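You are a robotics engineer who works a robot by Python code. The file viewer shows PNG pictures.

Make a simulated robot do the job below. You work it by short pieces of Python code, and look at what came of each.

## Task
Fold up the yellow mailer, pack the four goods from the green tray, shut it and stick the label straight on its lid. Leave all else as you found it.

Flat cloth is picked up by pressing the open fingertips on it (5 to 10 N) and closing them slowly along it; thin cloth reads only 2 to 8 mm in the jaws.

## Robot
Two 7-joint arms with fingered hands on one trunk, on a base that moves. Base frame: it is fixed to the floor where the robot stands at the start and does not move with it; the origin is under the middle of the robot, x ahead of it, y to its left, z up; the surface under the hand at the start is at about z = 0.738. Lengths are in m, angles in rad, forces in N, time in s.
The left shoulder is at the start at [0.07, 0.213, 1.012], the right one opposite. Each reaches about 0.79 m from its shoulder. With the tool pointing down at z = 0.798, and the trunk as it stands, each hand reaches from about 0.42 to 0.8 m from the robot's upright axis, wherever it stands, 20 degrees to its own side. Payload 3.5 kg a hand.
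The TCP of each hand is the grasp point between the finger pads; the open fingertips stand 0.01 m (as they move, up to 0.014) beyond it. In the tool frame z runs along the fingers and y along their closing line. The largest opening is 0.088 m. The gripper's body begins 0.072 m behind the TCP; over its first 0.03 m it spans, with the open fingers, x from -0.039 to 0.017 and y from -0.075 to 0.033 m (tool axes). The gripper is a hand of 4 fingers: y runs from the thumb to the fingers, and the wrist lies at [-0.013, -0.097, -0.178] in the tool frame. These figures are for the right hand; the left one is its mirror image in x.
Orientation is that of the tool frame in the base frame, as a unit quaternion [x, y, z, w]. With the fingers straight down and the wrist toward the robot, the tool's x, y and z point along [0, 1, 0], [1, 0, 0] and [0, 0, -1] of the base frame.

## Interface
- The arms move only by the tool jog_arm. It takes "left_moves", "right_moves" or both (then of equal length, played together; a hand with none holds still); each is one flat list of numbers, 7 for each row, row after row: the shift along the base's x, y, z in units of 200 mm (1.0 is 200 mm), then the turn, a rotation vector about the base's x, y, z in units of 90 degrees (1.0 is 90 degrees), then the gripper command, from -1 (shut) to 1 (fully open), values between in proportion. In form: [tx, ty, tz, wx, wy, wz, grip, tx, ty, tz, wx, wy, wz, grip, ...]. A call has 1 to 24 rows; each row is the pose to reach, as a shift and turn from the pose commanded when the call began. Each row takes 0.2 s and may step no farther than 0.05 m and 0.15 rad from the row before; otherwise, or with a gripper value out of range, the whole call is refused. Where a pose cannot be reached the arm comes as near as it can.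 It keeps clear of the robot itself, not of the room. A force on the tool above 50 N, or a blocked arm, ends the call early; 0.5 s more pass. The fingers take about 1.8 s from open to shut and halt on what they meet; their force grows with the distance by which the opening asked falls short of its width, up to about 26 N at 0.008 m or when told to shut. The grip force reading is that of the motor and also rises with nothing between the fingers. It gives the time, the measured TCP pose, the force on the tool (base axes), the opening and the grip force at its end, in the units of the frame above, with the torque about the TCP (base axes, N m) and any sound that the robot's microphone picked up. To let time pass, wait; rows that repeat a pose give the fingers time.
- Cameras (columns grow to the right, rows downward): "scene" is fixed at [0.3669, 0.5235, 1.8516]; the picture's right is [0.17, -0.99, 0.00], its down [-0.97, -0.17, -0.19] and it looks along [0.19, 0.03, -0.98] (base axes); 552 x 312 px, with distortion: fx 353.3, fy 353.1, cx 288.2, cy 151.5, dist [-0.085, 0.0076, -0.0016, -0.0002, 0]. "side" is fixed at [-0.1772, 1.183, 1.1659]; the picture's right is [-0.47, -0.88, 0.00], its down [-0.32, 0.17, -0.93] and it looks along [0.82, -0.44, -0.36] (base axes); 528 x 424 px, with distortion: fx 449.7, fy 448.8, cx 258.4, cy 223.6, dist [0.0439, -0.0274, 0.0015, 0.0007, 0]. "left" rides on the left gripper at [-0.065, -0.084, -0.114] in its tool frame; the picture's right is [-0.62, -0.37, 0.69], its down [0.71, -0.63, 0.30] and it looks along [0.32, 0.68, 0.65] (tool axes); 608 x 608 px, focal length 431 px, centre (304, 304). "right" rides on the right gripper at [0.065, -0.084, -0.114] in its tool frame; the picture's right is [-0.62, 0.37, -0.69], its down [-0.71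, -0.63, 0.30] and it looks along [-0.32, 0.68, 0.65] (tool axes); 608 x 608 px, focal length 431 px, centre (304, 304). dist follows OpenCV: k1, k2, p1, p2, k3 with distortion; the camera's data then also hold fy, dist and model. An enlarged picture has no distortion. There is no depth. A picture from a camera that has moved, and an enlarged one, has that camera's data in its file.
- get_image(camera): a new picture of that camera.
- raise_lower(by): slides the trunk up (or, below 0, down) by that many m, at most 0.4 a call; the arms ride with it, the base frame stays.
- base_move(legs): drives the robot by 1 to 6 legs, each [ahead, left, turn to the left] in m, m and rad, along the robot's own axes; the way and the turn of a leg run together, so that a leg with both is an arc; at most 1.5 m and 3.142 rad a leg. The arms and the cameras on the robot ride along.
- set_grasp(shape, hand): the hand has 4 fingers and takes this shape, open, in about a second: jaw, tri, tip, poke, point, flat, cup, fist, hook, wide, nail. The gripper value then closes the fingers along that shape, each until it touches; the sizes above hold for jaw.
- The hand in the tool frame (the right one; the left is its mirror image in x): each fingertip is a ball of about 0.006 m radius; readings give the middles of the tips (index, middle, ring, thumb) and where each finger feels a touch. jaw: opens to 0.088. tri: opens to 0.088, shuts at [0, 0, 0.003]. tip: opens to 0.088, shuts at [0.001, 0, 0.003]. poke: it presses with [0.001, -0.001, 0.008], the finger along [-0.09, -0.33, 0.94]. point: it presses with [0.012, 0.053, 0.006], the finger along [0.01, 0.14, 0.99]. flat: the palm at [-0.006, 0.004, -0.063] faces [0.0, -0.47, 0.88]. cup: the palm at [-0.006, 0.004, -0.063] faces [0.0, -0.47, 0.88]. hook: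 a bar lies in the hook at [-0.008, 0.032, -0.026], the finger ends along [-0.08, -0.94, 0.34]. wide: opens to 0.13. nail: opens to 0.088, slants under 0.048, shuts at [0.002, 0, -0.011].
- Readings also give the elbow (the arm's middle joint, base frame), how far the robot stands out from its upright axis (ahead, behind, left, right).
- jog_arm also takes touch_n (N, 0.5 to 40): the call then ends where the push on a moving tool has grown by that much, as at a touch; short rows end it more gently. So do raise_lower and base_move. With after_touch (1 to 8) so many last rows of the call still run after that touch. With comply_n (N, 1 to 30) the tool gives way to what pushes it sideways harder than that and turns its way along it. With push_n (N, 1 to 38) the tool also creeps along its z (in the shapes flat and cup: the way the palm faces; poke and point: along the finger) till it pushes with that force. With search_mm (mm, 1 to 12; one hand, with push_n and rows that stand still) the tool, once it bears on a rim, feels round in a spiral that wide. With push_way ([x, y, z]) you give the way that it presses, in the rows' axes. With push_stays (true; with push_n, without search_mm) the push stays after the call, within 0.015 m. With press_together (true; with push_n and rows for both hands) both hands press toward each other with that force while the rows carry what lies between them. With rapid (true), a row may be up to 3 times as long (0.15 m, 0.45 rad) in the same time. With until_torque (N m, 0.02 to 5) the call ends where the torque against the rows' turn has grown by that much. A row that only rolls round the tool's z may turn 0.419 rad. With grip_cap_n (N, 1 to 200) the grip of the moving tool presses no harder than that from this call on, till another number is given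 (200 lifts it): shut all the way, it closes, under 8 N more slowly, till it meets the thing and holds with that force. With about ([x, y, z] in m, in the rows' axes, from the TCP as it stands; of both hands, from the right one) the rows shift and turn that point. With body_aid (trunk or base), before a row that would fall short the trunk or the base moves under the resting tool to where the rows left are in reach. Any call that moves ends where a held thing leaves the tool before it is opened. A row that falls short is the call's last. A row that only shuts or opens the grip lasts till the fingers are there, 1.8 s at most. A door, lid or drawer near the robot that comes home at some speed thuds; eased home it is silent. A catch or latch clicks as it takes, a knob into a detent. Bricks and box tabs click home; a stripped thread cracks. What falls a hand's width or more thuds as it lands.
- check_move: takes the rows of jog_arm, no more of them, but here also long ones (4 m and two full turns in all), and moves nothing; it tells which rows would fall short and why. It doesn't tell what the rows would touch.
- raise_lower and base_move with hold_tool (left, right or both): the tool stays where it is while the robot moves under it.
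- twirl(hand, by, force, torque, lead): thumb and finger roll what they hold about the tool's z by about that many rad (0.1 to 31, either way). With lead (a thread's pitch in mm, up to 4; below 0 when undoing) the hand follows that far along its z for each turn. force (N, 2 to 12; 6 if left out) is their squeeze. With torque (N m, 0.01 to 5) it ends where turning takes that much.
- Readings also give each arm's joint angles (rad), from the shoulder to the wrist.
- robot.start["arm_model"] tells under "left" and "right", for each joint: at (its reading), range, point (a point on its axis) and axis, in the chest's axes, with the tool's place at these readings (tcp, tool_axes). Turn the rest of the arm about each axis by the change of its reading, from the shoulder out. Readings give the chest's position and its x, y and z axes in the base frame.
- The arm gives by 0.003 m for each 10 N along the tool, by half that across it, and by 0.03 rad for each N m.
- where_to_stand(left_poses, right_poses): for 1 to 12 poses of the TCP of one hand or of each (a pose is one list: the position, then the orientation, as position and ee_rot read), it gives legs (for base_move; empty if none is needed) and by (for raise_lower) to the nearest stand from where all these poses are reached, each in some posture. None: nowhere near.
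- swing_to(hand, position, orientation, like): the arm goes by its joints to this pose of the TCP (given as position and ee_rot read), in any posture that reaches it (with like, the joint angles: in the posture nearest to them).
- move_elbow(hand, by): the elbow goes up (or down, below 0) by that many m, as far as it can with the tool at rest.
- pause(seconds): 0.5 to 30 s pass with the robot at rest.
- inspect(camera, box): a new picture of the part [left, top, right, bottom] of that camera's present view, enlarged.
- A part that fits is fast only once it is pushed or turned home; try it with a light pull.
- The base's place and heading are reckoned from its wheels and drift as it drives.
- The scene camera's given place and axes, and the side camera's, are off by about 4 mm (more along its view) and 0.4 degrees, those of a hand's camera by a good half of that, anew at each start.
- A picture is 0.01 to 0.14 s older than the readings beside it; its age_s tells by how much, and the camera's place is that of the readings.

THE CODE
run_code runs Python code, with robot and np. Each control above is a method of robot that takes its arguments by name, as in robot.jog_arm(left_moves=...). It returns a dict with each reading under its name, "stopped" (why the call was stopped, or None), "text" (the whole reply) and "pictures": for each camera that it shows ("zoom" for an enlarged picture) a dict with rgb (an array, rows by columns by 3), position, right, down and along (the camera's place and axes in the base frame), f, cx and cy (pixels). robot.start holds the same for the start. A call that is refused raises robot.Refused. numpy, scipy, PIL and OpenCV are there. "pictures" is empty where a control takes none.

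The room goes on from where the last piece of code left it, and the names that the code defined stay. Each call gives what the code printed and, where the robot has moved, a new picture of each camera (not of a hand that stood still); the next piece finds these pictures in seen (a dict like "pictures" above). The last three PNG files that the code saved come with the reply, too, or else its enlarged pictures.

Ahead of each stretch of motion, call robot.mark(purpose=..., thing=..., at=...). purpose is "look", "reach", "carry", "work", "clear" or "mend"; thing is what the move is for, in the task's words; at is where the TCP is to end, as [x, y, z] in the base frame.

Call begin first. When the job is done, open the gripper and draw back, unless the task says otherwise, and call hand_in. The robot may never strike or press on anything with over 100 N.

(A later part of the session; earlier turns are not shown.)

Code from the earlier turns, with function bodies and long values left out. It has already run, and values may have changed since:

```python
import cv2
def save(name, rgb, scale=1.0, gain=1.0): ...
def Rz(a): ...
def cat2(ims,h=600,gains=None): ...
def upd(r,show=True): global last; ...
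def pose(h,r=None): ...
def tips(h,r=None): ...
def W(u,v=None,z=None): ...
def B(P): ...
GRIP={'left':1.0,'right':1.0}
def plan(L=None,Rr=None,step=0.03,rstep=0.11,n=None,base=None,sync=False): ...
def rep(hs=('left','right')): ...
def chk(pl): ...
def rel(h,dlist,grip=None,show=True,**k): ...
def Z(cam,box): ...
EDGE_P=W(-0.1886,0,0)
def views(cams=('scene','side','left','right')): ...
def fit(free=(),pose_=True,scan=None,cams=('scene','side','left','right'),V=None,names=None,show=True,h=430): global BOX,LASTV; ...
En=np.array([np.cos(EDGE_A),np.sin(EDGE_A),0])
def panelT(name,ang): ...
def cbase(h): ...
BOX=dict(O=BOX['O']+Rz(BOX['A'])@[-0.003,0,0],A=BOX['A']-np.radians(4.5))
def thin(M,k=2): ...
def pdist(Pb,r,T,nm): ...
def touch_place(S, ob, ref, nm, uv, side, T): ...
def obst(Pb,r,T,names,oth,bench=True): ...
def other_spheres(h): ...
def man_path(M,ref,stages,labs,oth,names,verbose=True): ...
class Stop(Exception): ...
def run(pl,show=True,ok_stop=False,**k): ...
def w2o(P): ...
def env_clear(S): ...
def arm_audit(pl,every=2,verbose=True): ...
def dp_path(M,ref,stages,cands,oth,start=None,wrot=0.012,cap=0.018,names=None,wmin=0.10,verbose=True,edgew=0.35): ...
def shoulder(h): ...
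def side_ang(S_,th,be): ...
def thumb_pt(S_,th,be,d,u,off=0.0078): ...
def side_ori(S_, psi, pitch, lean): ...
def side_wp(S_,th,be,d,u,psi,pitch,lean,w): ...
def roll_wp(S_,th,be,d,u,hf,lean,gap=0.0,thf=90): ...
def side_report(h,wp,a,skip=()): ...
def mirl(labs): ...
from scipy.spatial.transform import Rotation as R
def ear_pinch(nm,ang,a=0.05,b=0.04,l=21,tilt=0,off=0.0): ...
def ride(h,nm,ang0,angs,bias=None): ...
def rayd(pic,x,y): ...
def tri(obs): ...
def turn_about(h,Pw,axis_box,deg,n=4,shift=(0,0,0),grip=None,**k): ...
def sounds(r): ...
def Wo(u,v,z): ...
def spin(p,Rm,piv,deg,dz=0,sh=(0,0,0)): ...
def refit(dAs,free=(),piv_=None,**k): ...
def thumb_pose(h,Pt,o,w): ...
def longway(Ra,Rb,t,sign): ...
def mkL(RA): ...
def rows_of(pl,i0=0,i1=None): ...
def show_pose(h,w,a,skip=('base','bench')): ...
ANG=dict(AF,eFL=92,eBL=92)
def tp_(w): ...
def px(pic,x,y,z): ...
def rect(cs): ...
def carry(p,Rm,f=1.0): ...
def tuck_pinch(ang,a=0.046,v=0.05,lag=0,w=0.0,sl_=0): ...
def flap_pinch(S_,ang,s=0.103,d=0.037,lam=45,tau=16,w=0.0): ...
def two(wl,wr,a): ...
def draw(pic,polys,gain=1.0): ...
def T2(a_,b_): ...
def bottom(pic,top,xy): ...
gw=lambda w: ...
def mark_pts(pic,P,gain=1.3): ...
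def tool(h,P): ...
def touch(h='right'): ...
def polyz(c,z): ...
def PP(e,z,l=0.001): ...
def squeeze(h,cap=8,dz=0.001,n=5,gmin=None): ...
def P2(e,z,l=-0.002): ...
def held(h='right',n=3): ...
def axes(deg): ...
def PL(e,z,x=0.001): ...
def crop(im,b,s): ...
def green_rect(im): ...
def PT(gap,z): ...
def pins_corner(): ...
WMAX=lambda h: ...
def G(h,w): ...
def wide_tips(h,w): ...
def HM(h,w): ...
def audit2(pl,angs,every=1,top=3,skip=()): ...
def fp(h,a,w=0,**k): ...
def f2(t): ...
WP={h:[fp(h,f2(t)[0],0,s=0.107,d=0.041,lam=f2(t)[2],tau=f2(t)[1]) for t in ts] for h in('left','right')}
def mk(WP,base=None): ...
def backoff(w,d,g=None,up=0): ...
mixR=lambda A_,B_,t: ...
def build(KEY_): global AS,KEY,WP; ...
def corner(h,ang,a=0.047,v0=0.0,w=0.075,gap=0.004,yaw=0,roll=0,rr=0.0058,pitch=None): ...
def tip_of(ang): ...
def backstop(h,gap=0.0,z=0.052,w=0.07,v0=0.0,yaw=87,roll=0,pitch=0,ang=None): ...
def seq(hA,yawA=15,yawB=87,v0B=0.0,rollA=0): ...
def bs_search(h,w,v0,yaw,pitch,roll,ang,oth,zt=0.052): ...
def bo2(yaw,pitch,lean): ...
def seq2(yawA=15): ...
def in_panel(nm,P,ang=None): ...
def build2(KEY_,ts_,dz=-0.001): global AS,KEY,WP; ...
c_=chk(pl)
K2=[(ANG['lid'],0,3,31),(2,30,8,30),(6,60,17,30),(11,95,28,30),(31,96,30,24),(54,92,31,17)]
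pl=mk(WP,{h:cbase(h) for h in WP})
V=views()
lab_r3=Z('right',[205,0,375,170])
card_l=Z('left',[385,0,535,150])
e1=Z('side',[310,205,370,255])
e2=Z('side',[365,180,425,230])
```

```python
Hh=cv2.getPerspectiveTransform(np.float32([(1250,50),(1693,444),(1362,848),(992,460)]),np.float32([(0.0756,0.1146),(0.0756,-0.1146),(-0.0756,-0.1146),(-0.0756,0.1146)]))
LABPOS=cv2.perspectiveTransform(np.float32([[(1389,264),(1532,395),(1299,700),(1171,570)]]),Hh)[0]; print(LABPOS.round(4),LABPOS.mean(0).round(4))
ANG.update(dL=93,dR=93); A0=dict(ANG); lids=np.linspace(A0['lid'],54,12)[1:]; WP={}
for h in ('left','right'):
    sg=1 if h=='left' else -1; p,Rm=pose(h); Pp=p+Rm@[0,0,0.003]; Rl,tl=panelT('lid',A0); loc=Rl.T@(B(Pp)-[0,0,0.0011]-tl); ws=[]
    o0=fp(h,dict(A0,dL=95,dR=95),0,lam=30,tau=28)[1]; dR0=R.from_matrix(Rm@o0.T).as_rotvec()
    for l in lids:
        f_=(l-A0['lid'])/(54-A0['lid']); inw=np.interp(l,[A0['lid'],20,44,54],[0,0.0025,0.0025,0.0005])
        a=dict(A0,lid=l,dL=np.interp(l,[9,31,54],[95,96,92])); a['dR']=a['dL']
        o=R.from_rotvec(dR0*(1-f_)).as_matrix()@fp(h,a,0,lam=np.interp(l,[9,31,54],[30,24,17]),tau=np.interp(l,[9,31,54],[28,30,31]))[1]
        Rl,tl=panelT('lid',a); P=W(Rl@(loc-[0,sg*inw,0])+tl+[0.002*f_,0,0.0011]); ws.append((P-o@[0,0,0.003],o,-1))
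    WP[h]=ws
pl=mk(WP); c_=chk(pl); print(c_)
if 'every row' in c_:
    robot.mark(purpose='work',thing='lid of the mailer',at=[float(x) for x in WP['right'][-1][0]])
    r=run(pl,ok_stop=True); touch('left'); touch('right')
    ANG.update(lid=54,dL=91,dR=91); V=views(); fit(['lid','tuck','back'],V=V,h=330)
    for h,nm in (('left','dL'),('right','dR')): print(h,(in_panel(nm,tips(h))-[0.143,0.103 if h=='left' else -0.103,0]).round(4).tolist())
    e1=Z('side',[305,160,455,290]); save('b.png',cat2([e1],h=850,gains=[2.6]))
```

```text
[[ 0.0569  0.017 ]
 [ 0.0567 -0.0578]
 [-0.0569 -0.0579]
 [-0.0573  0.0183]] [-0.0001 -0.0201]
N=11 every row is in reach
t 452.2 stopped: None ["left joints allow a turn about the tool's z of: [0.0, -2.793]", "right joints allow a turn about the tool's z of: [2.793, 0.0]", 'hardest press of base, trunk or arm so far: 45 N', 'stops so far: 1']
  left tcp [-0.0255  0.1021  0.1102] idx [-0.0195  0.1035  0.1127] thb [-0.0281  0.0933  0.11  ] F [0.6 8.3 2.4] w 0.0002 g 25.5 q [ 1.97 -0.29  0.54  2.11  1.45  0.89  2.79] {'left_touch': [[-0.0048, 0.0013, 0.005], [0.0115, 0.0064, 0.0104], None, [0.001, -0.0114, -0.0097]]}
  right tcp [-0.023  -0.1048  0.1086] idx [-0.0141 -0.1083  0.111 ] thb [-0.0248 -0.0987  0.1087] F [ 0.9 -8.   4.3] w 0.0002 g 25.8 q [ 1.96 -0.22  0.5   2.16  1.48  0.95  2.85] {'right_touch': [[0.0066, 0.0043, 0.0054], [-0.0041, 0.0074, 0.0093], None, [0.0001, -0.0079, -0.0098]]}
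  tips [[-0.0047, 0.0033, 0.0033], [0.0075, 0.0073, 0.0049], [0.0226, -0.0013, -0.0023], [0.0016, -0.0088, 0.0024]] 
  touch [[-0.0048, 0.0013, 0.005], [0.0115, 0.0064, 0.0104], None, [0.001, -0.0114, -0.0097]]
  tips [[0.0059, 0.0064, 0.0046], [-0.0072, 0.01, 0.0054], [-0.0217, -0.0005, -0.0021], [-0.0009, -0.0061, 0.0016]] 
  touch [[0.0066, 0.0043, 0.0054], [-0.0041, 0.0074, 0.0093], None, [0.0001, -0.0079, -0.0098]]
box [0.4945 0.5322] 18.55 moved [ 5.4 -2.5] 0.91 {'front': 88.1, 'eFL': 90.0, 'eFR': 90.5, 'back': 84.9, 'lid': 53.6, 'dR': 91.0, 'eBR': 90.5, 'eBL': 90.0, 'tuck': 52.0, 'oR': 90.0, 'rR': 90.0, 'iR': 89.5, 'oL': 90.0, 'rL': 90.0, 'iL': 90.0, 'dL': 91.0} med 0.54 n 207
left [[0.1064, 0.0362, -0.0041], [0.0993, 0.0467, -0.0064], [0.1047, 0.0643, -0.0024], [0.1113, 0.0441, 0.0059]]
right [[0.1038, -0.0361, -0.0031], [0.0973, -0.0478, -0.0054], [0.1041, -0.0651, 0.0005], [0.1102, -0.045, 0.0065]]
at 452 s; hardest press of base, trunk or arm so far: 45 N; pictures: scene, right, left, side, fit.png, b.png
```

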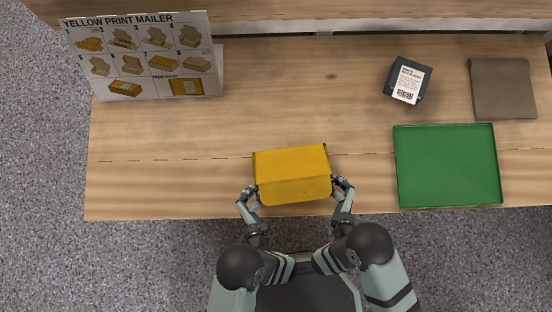

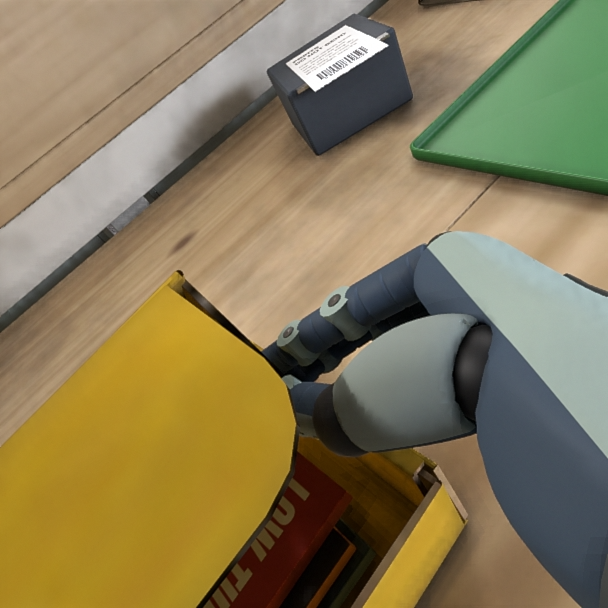

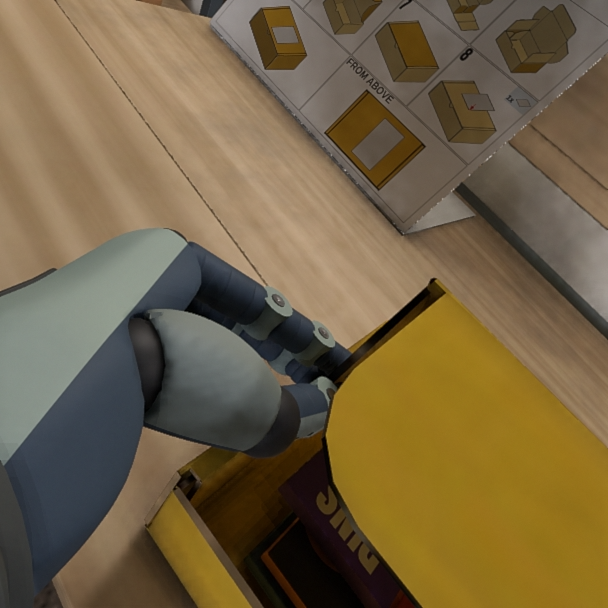

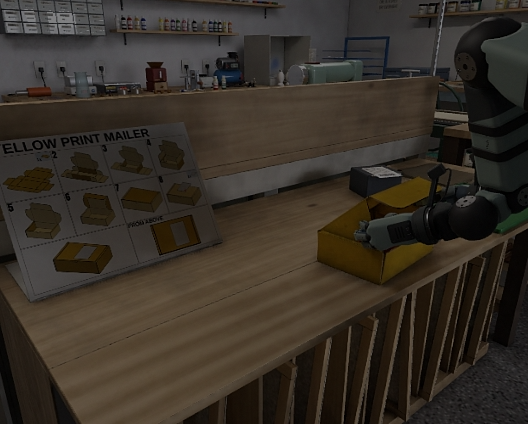

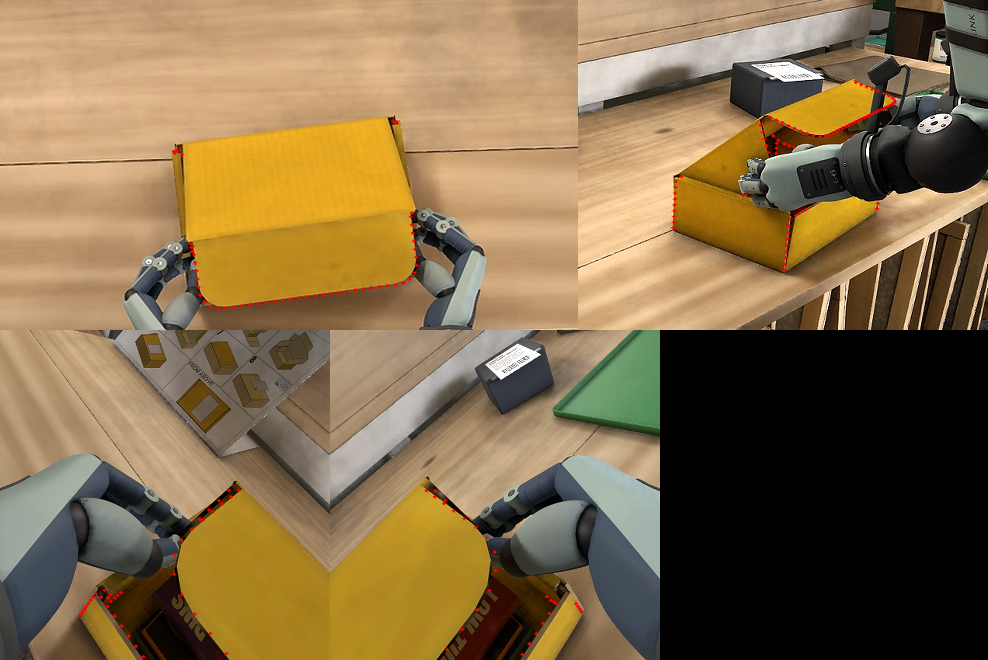

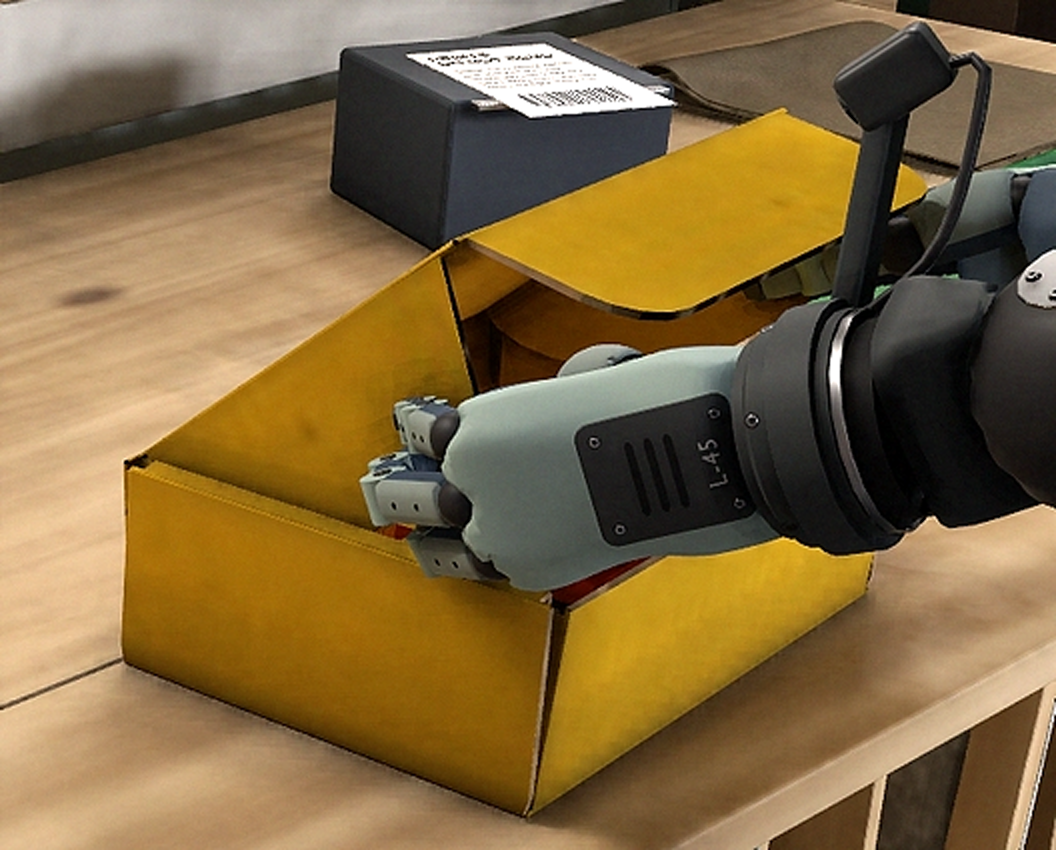

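```python
zs=Z('scene',[305,138,350,205]); zl=Z('scene',[232,140,277,207]); zr=Z('right',[160,255,300,395]); zl2=Z('left',[320,265,460,405]); lab_r4=Z('right',[260,5,420,165])
save('a.png',np.vstack([cat2([zl,zs],h=500,gains=[1.3,1.3]),cv2.resize(cat2([zl2,zr],h=600,gains=[2.2,1.8]),(cat2([zl,zs],h=500).shape[1],876))]))
A5=dict(ANG,dL=89.5,dR=89.5)
def out_dir(h,lam=17):
    Rl,_=panelT('lid',ANG); return Rz(BOX['A'])@(np.cos(np.radians(lam))*Rl[:,0]+np.sin(np.radians(lam))*Rl[:,2])
vv=Rz(BOX['A'])@np.array([0,1.0,0]); up=np.array([0,0,1.0])
pL,RL=pose('left'); c0=corner('left',dict(A5,tuck=ANG['tuck']),a=0.047,yaw=-20)[0]; c1=corner('left',dict(A5,tuck=60),a=0.047,yaw=-20)[0]
g2=G('left',0.022); od=out_dir('left',22)
wp=[(pL+vv*0.001+od*0.014,RL,g2),(pL+vv*0.006+od*0.028,RL,g2),(pL+vv*0.045+od*0.036+up*0.008,RL,g2),(W(-0.058,0.150,0.170),mixR(RL,c0[1],0.3),G('left',0.05)),(W(-0.048,0.09,0.205),mixR(RL,c0[1],0.7),c0[2]),(c0[0]+up*0.030+vv*0.012,c0[1]),(c0[0]+up*0.008,c0[1])]
GRIP['left']=g2
plL=plan(L=wp,step=0.018,rstep=0.12); GRIP['left']=-1; print(chk(plL)); audit2(plL,A5,every=1,skip=('base','bench'),top=4)
```

```text
N=22 left hand would fall short: row 2, 3, 4 (row 2: the arm would meet the robot's body; short by 0.014 m and 0.0 rad; another posture of the arm reaches the last pose; with body_aid the robot looks for a place from which the rows are in reach)
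0 l: thumb/dL 9 middle/dL 10 index/dL 10 thumb/tuck 12
1 l: thumb/dL 15 thumb/tuck 17 middle/dL 20 index/dL 21
2 l: thumb/dL 24 thumb/tuck 25 middle/dL 38 index/dL 38
3 l: thumb/tuck 35 thumb/dL 37 thumb/lid 53 middle/dL 54
4 l: thumb/tuck 30 thumb/dL 39 thumb/lid 50 index/dL 55
5 l: thumb/tuck 26 thumb/dL 42 thumb/lid 48 index/dL 56
6 l: thumb/tuck 24 thumb/dL 46 thumb/lid 48 index/dL 57
7 l: thumb/tuck 25 thumb/lid 49 thumb/dL 51 index/lid 56
8 l: thumb/tuck 26 thumb/lid 51 index/lid 53 index/dL 54
9 l: thumb/tuck 22 index/lid 44 index/dL 45 index/tuck 48
10 l: thumb/tuck 21 index/lid 35 index/dL 37 index/tuck 40
11 l: thumb/tuck 22 index/lid 30 index/dL 32 middle/lid 33
12 l: thumb/tuck 26 middle/lid 29 index/lid 29 middle/dL 30
13 l: middle/lid 28 middle/dL 30 middle/tuck 30 ring/lid 31
14 l: ring/lid 32 middle/lid 33 middle/tuck 33 ring/dL 34
15 l: ring/lid 33 ring/tuck 33 ring/dL 34 middle/tuck 34
16 l: ring/lid 34 ring/tuck 34 middle/lid 34 middle/tuck 34
17 l: middle/lid 33 thumb/tuck 33 middle/tuck 34 index/lid 34
18 l: index/lid 32 thumb/tuck 32 index/tuck 32 middle/lid 32
19 l: index/lid 29 thumb/tuck 30 index/tuck 30 middle/lid 31
20 l: index/lid 22 thumb/tuck 23 middle/lid 25 index/tuck 27
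21 l: thumb/tuck 8 index/lid 10 middle/lid 14 ring/lid 19
at 452 s; hardest press of base, trunk or arm so far: 45 N; pictures: scene, side, a.png
```

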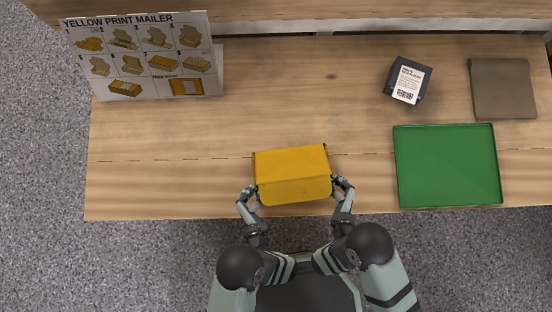

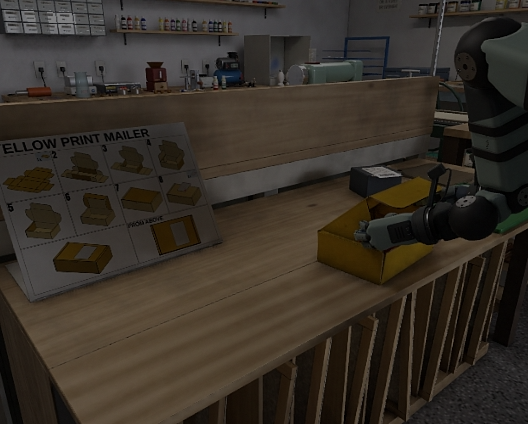

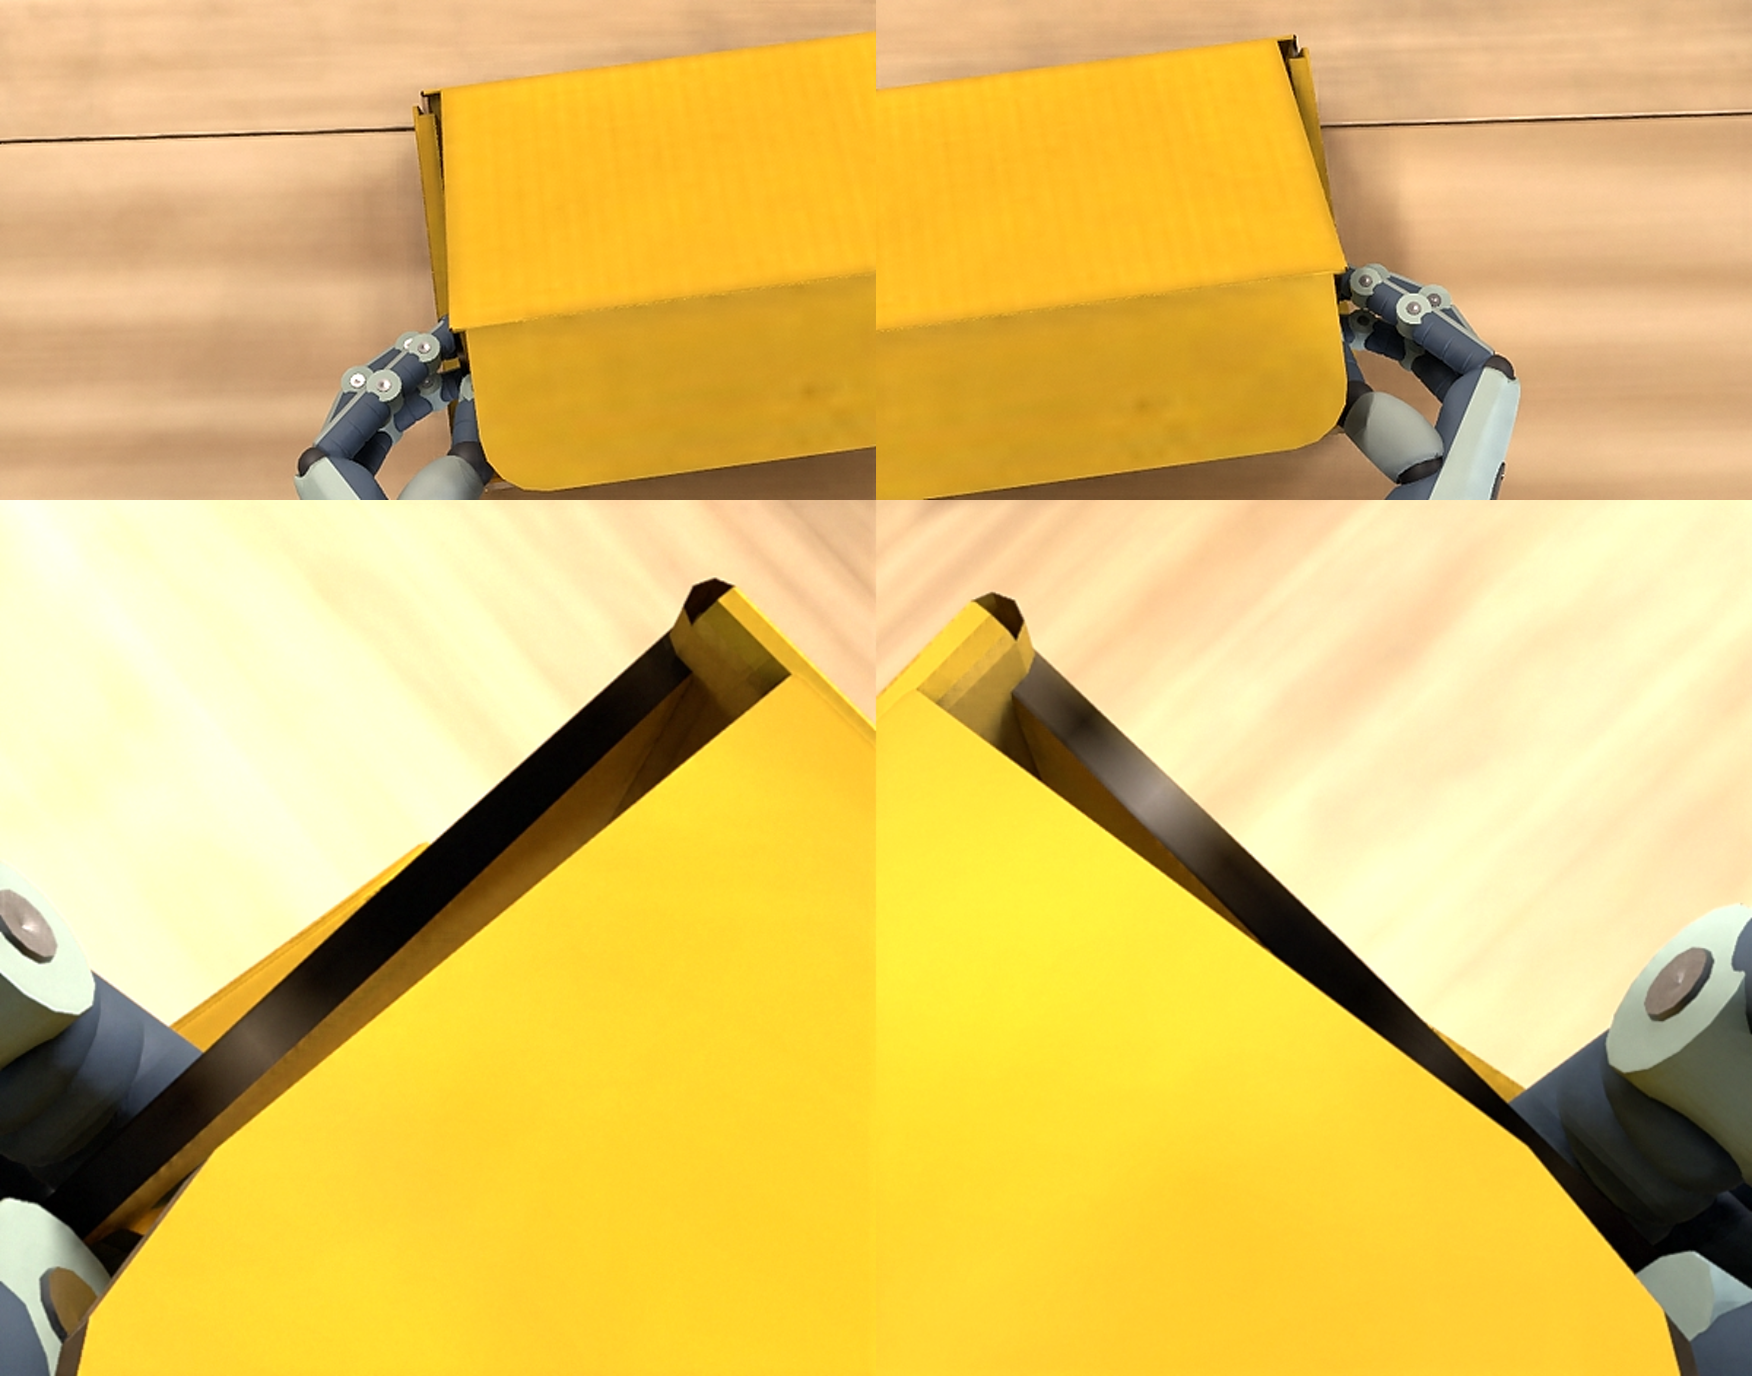

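```python
def left_out(f1,f2,f3,lam=22,d1=0.014,d2=0.026,d3=0.030):
    od=out_dir('left',lam)
    wp=[(pL+vv*0.001+od*d1,mixR(RL,c0[1],f1),g2),(pL+vv*0.008+od*d2,mixR(RL,c0[1],f2),g2),(pL+vv*0.040+od*d3+up*0.010,mixR(RL,c0[1],f3),g2),(W(-0.045,0.148,0.168),mixR(RL,c0[1],0.42),G('left',0.05)),(W(-0.042,0.085,0.200),mixR(RL,c0[1],0.75),c0[2]),(c0[0]+up*0.028+vv*0.012,c0[1]),(c0[0]+up*0.008,c0[1])]
    GRIP['left']=g2; p_=plan(L=wp,step=0.016,rstep=0.12); GRIP['left']=-1; return p_
for a_ in ((0.03,0.07,0.2),(0.05,0.11,0.25),(0.0,0.03,0.15,15,0.012,0.02,0.022)):
    plL=left_out(*a_); print(a_,chk(plL)[:160]); p5={h:dict(d,P=d['P'][:7],R=d['R'][:7],G=d['G'][:7]) for h,d in plL.items()}; audit2(p5,A5,every=1,skip=('base','bench'),top=3)
```

```text
(0.03, 0.07, 0.2) N=20 every row is in reach
0 l: thumb/dL 8 index/dL 9 middle/dL 9
1 l: thumb/dL 14 index/dL 18 thumb/tuck 18
2 l: thumb/dL 21 thumb/tuck 25 index/dL 31
3 l: thumb/dL 33 thumb/tuck 35 index/dL 44
4 l: thumb/tuck 29 thumb/dL 36 index/dL 46
5 l: thumb/tuck 26 thumb/dL 40 thumb/lid 44
6 l: thumb/tuck 26 thumb/lid 44 thumb/dL 44
(0.05, 0.11, 0.25) N=20 every row is in reach
0 l: thumb/dL 8 index/dL 8 middle/dL 9
1 l: thumb/dL 14 index/dL 14 middle/dL 17
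2 l: thumb/dL 19 thumb/tuck 24 index/dL 27
3 l: thumb/dL 30 thumb/tuck 33 index/dL 39
4 l: thumb/tuck 31 thumb/dL 36 index/dL 44
5 l: thumb/tuck 26 thumb/dL 41 thumb/lid 45
6 l: thumb/tuck 27 thumb/lid 44 thumb/dL 46
(0.0, 0.03, 0.15, 15, 0.012, 0.02, 0.022) N=21 every row is in reach
0 l: thumb/dL 6 thumb/tuck 10 middle/dL 11
1 l: thumb/dL 8 thumb/tuck 17 index/dL 22
2 l: thumb/dL 18 thumb/tuck 27 index/dL 36
3 l: thumb/dL 28 thumb/tuck 33 thumb/lid 45
4 l: thumb/tuck 29 thumb/dL 31 thumb/lid 42
5 l: thumb/tuck 26 thumb/dL 35 thumb/lid 41
6 l: thumb/tuck 25 thumb/dL 40 thumb/lid 41
at 452 s; hardest press of base, trunk or arm so far: 45 N; pictures: scene, side
```

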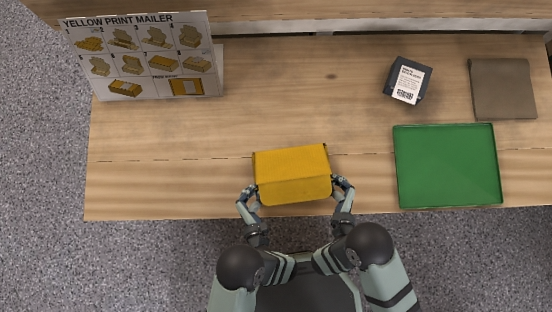

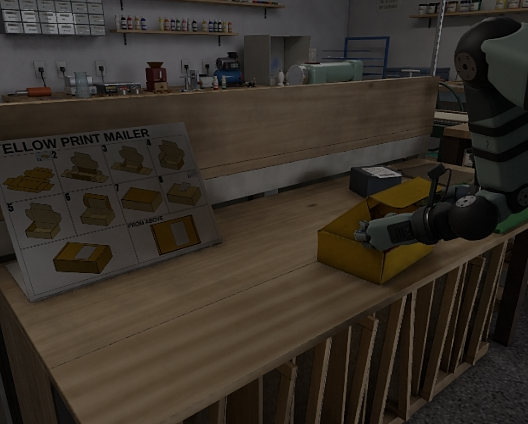

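```python
robot.mark(purpose='reach',thing='tuck flap of the lid',at=[float(x) for x in c1[0]])
r=rel('left',[(0,0.002,0),(0,0.004,0.001)],grip=g2); touch('left'); print('right F',last['right_contact_force'],last['right_torque'])
V=views(('scene','side')); fit(['lid'],V=V,show=False); A5=dict(ANG,dL=89.5,dR=89.5)
print((in_panel('dL',tips('left'),A5)-[0.143,0.103,0]).round(4).tolist())
pL,RL=pose('left'); c0=corner('left',dict(A5,tuck=ANG['tuck']),a=0.047,yaw=-20)[0]
th=in_panel('dL',tips('left'),A5)[3,2]
if th>0.007 and ANG['lid']>48:
    plL=left_out(0.03,0.07,0.2); GRIP['left']=g2; c_=chk(plL); print(c_)
    if 'every row' in c_:
        r=run(plL); V=views(); fit(['lid','tuck','back'],V=V,h=330)
        print((in_panel('tuck',tips('left'))-[0.288,0,0]).round(4).tolist(),(in_panel('lid',tips('left'))-[0.143,0,0]).round(4).tolist())
```

```text
t 453.2 stopped: None ["left joints allow a turn about the tool's z of: [0.0, -2.793]", 'hardest press of base, trunk or arm so far: 45 N', 'stops so far: 1']
  left tcp [-0.0302  0.1037  0.1075] idx [-0.0212  0.1092  0.1091] thb [-0.0361  0.0908  0.1079] F [-1.9  1.4 -0.1] w 0.0085 g 0.0 q [ 1.98 -0.27  0.53  2.13  1.42  0.93  2.78] {'left_touch': [[-0.0044, 0.0047, 0.0064], None, [0.0195, 0.0012, 0.0033], None]}
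  right tcp [-0.0308 -0.0987  0.1088] F [ 0.9 -2.8  3.5]
  tips [[-0.0053, 0.0086, 0.0035], [0.0078, 0.011, 0.0053], [0.0232, 0.0024, -0.0019], [0.0025, -0.0138, 0.0023]] 
  touch [[-0.0044, 0.0047, 0.0064], None, [0.0195, 0.0012, 0.0033], None]
right F [1.8, -2.4, 3.5] [-0.33, -0.31, -0.59]
box [0.4912 0.5365] 20.27 moved [-1.8  5.1] 1.72 {'front': 88.1, 'eFL': 90.0, 'eFR': 90.5, 'back': 84.9, 'lid': 53.8, 'dR': 91.0, 'eBR': 90.5, 'eBL': 90.0, 'tuck': 52.0, 'oR': 90.0, 'rR': 90.0, 'iR': 89.5, 'oL': 90.0, 'rL': 90.0, 'iL': 90.0, 'dL': 91.0} med 0.62 n 137
[[0.099, 0.034, -0.0013], [0.0924, 0.0457, -0.0019], [0.0981, 0.0635, 0.0017], [0.1098, 0.0449, 0.0168]]
N=20 every row is in reach
t 458.9 stopped: None ["left joints allow a turn about the tool's z of: [1.745, 0.0]", 'hardest press of base, trunk or arm so far: 45 N', 'stops so far: 1']
  left tcp [-0.0343 -0.0115  0.1699] idx [ 0.0033 -0.0314  0.1617] thb [-0.0752  0.0031  0.1726] F [ 0.2 -0.2  0.3] w 0.0758 g 0.0 q [ 2.52 -0.22  0.48  1.74  0.16 -0.22  0.1 ] {}
  right tcp [-0.0313 -0.1021  0.1071] F [-1.   0.2  2.5]
box [0.4558 0.5294] 36.22 moved [-35.6   5.6] 15.95 {'front': 88.1, 'eFL': 90.0, 'eFR': 90.5, 'back': 82.0, 'lid': 56.1, 'dR': 91.0, 'eBR': 90.5, 'eBL': 90.0, 'tuck': 56.6, 'oR': 90.0, 'rR': 90.0, 'iR': 89.5, 'oL': 90.0, 'rL': 90.0, 'iL': 90.0, 'dL': 91.0} med 0.97 n 233
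[[-0.0484, -0.0463, 0.0169], [-0.0575, -0.0357, 0.02], [-0.0659, -0.0239, 0.021], [0.0126, 0.0084, -0.0104]] [[0.1042, -0.0463, -0.0311], [0.0967, -0.0357, -0.037], [0.0912, -0.0239, -0.0435], [0.1606, 0.0084, 0.0048]]
at 459 s; hardest press of base, trunk or arm so far: 45 N; pictures: scene, right, left, side, fit.png
```

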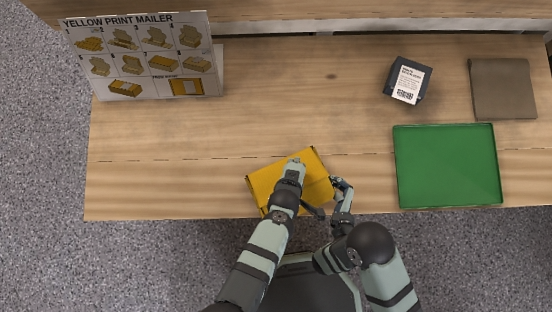

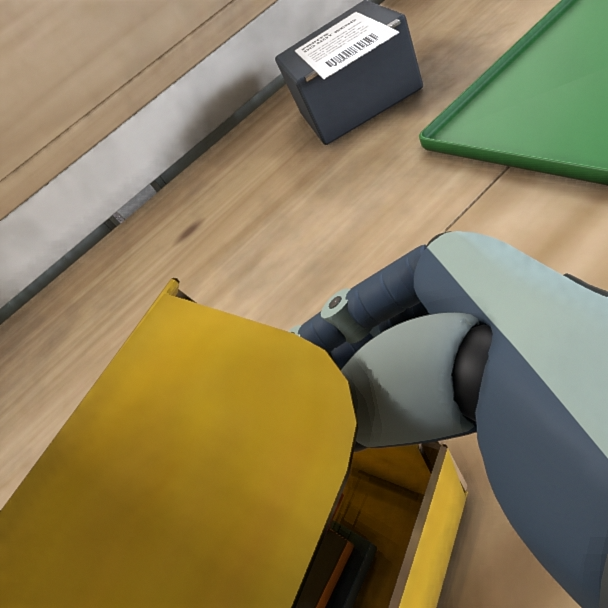

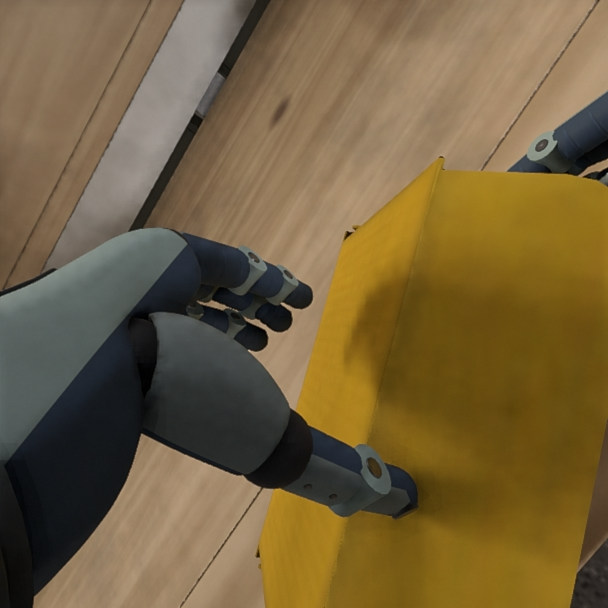

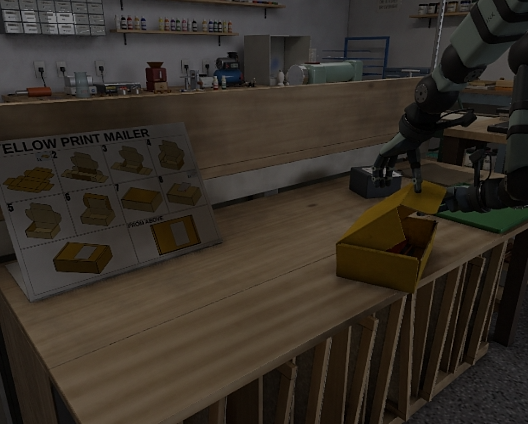

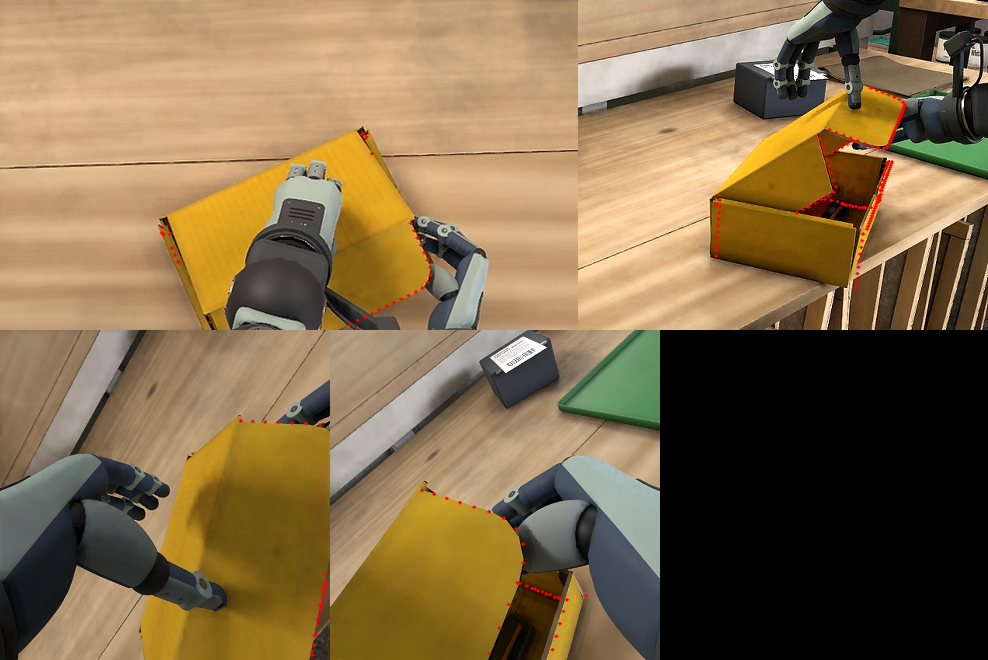

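```python
ANG.update(back=85,lid=53.5,tuck=53,dL=89,dR=89)
V=refit([-2,0,2,4],free=['lid','tuck'])
fit(['lid','tuck','back'],V=views(),h=330)
print((in_panel('tuck',tips('left'))-[0.288,0,0]).round(4).tolist(),(in_panel('lid',tips('left'))-[0.143,0,0]).round(4).tolist())
print((in_panel('dR',tips('right'))-[0.143,-0.103,0]).round(4).tolist()); rep(); print(last['right_torque'])
print('edge dist of corners',[round(float((W(u,v,0)-EDGE_P)@En),3) for u,v in ((-0.0755,0.1146),(-0.0755,0),(-0.0755,-0.1146),(0,0),(0.0755,0.1146))])
zs=Z('scene',[225,130,365,235]); e1=Z('side',[320,160,470,300]); save('b.png',cat2([zs,e1],h=620,gains=[1.3,2.6]))
```

```text
[(0.6, np.float64(35.3)), (0.62, np.float64(37.0)), (0.64, np.float64(36.6)), (0.66, np.float64(36.3))]
box [0.4613 0.5319] 35.37 moved [0.5 0.2] 0.1 {'front': 88.1, 'eFL': 90.0, 'eFR': 90.5, 'back': 85.0, 'lid': 54.2, 'dR': 89.0, 'eBR': 90.5, 'eBL': 90.0, 'tuck': 53.3, 'oR': 90.0, 'rR': 90.0, 'iR': 89.5, 'oL': 90.0, 'rL': 90.0, 'iL': 90.0, 'dL': 89.0} med 0.6 n 214
box [0.4612 0.532 ] 35.34 moved [-0.   0.2] -0.03 {'front': 88.1, 'eFL': 90.0, 'eFR': 90.5, 'back': 85.7, 'lid': 53.0, 'dR': 89.0, 'eBR': 90.5, 'eBL': 90.0, 'tuck': 54.7, 'oR': 90.0, 'rR': 90.0, 'iR': 89.5, 'oL': 90.0, 'rL': 90.0, 'iL': 90.0, 'dL': 89.0} med 0.58 n 214
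[[-0.0492, -0.0449, 0.0152], [-0.0582, -0.0341, 0.018], [-0.0665, -0.0222, 0.0188], [0.0132, 0.0088, -0.0109]] [[0.1042, -0.0449, -0.0314], [0.0967, -0.0341, -0.0371], [0.0912, -0.0222, -0.0434], [0.1616, 0.0088, 0.0044]]
[[0.1048, -0.0393, -0.0026], [0.0996, -0.0527, -0.0038], [0.1031, -0.0649, 0.0071], [0.1058, -0.0427, 0.0055]]
t 458.9 stopped: None ["left joints allow a turn about the tool's z of: [1.745, 0.0]", 'hardest press of base, trunk or arm so far: 45 N', 'stops so far: 1']
  left tcp [-0.0091 -0.0159  0.1699] idx [ 0.022  -0.0449  0.1617] thb [-0.0447  0.0088  0.1726] F [ 0.1 -0.2  0.3] w 0.0758 g 0.0 q [ 2.52 -0.22  0.48  1.74  0.16 -0.22  0.1 ] {}
  right tcp [-0.0297 -0.1042  0.1071] idx [-0.025  -0.1062  0.109 ] thb [-0.0281 -0.0983  0.107 ] F [-0.9  0.4  2.5] w 0.0002 g 26.6 q [ 1.96 -0.22  0.5   2.16  1.46  0.97  2.82] {'right_touch': [[0.0037, 0.0002, 0.0041], [-0.0129, 0.0028, 0.0086], None, [0.0005, -0.0039, -0.0001]]}
[-0.19, -0.08, -0.09]
edge dist of corners [-0.023, 0.022, 0.066, 0.091, 0.116]
at 459 s; hardest press of base, trunk or arm so far: 45 N; pictures: fit.png, b.png
```

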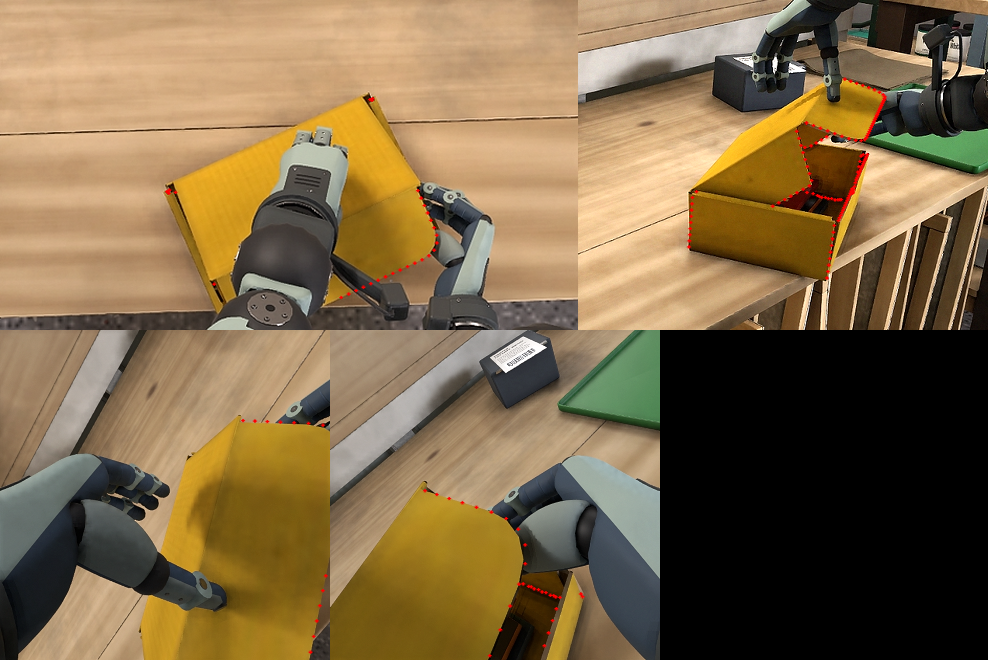

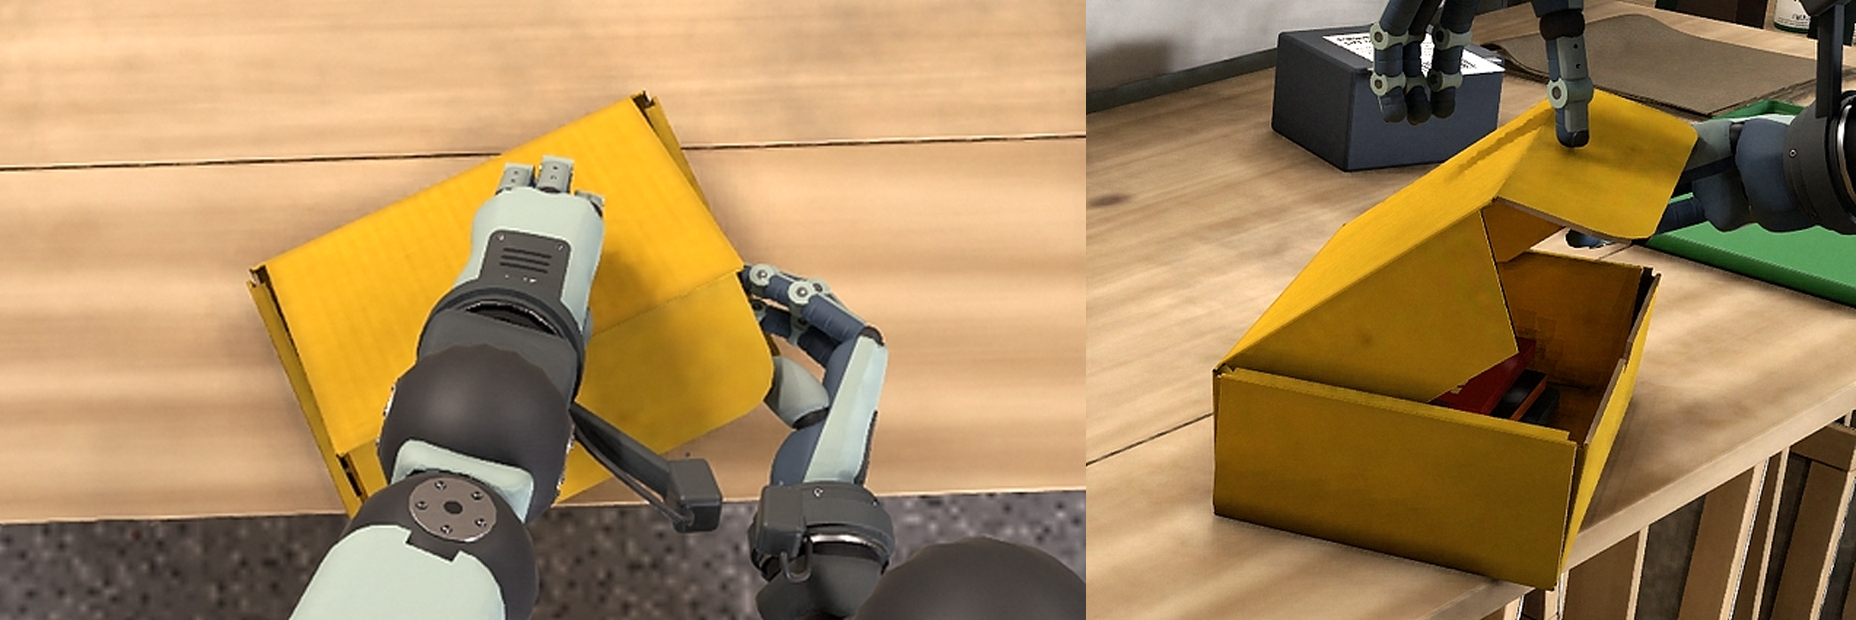

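```python
A5=dict(ANG,dL=89,dR=89); a50=dict(A5,tuck=60); vv=Rz(BOX['A'])@np.array([0,1.0,0])
pR_,RR_=pose('right'); print((Rz(-BOX['A'])@RR_).round(2), (Rz(-BOX['A'])@pose('left')[1]).round(2))
STG=[(53,61),(54,70),(57,85),(61,98),(66,104),(71,104),(75,102)]
def seq3(yawA,v0=0.0,rollA=0):
    cs=[corner('left',dict(A5,lid=l,tuck=t),a=a_,yaw=-yawA,v0=v0,roll=rollA)[0] for (l,t),a_ in zip(STG,np.linspace(0.047,0.044,len(STG)))]
    bs=bs_search('right',0.085,0.012,87,12,18,a50,None)[0]; od=out_dir('right',22); Rm_=bo2(-45,0,35)
    A_=[(cs[0][0]+[0,0,0.012],cs[0][1],0),cs[0]]; B_=[(pR_,RR_,0)]*2
    B_+=[(pR_+od*0.014,mixR(RR_,Rm_,0.06),0),(pR_+od*0.026-vv*0.008,mixR(RR_,Rm_,0.14),0),(pR_+od*0.03-vv*0.04+up*0.01,mixR(RR_,Rm_,0.4),0),(W(-0.01,-0.20,0.14),Rm_,0),(W(0.07,-0.19,0.13),bo2(15,5,20),0),(W(0.118,-0.10,0.10),bo2(70,10,18),0),bs]; A_+=[cs[0]]*7
    A_+=cs[1:]+[corner('left',dict(A5,lid=94,tuck=90),a=-0.005,yaw=-yawA,pitch=0,v0=v0,roll=rollA)[0]]; B_+=[bs]*7
    return {'left':A_,'right':B_}
for yA,v0 in ((36,0.0),(45,0.0),(55,0.0),(45,0.02)):
    print(yA,v0,chk(mk(seq3(yA,v0))))
```

```text
[[ 0.37  0.19  0.91]
 [-0.16 -0.95  0.26]
 [ 0.91 -0.24 -0.33]] [[ 0.57  0.81 -0.13]
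 [ 0.82 -0.58  0.03]
 [-0.05 -0.12 -0.99]]
36 0.0 N=16 left hand would fall short: row 1, 2, 3, 4, 5, 6, 7, 15 (row 1: the arm would meet the robot's body; short by 0.008 m and 0.052 rad; another posture of the arm reaches the last pose; with body_aid the robot looks for a place from which the rows are in reach) | right hand would fall short: row 6 (row 6: the arm would meet the other arm; short by 0.058 m and 0.506 rad; another posture of the arm reaches the last pose; with body_aid the robot looks for a place from which the rows are in reach)
Traceback (most recent call last):
  File "code237", line 12, in <module>
    print(yA,v0,chk(mk(seq3(yA,v0))))
                       ~~~~^^^^^^^
  File "code237", line 5, in seq3
    cs=[corner('left',dict(A5,lid=l,tuck=t),a=a_,yaw=-yawA,v0=v0,roll=rollA)[0] for (l,t),a_ in zip(STG,np.linspace(0.047,0.044,len(STG)))]
        ~~~~~~^^^^^^^^^^^^^^^^^^^^^^^^^^^^^^^^^^^^^^^^^^^^^^^^^^^^^^^^^^^^^^
  File "code221", line 10, in corner
    p=brentq(g,-40,70) if pitch is None else pitch; t,o=mkp(p)
      ~~~~~~^^^^^^^^^^
ValueError: f(a) and f(b) must have different signs
at 459 s; hardest press of base, trunk or arm so far: 45 N; pictures: scene, side
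```

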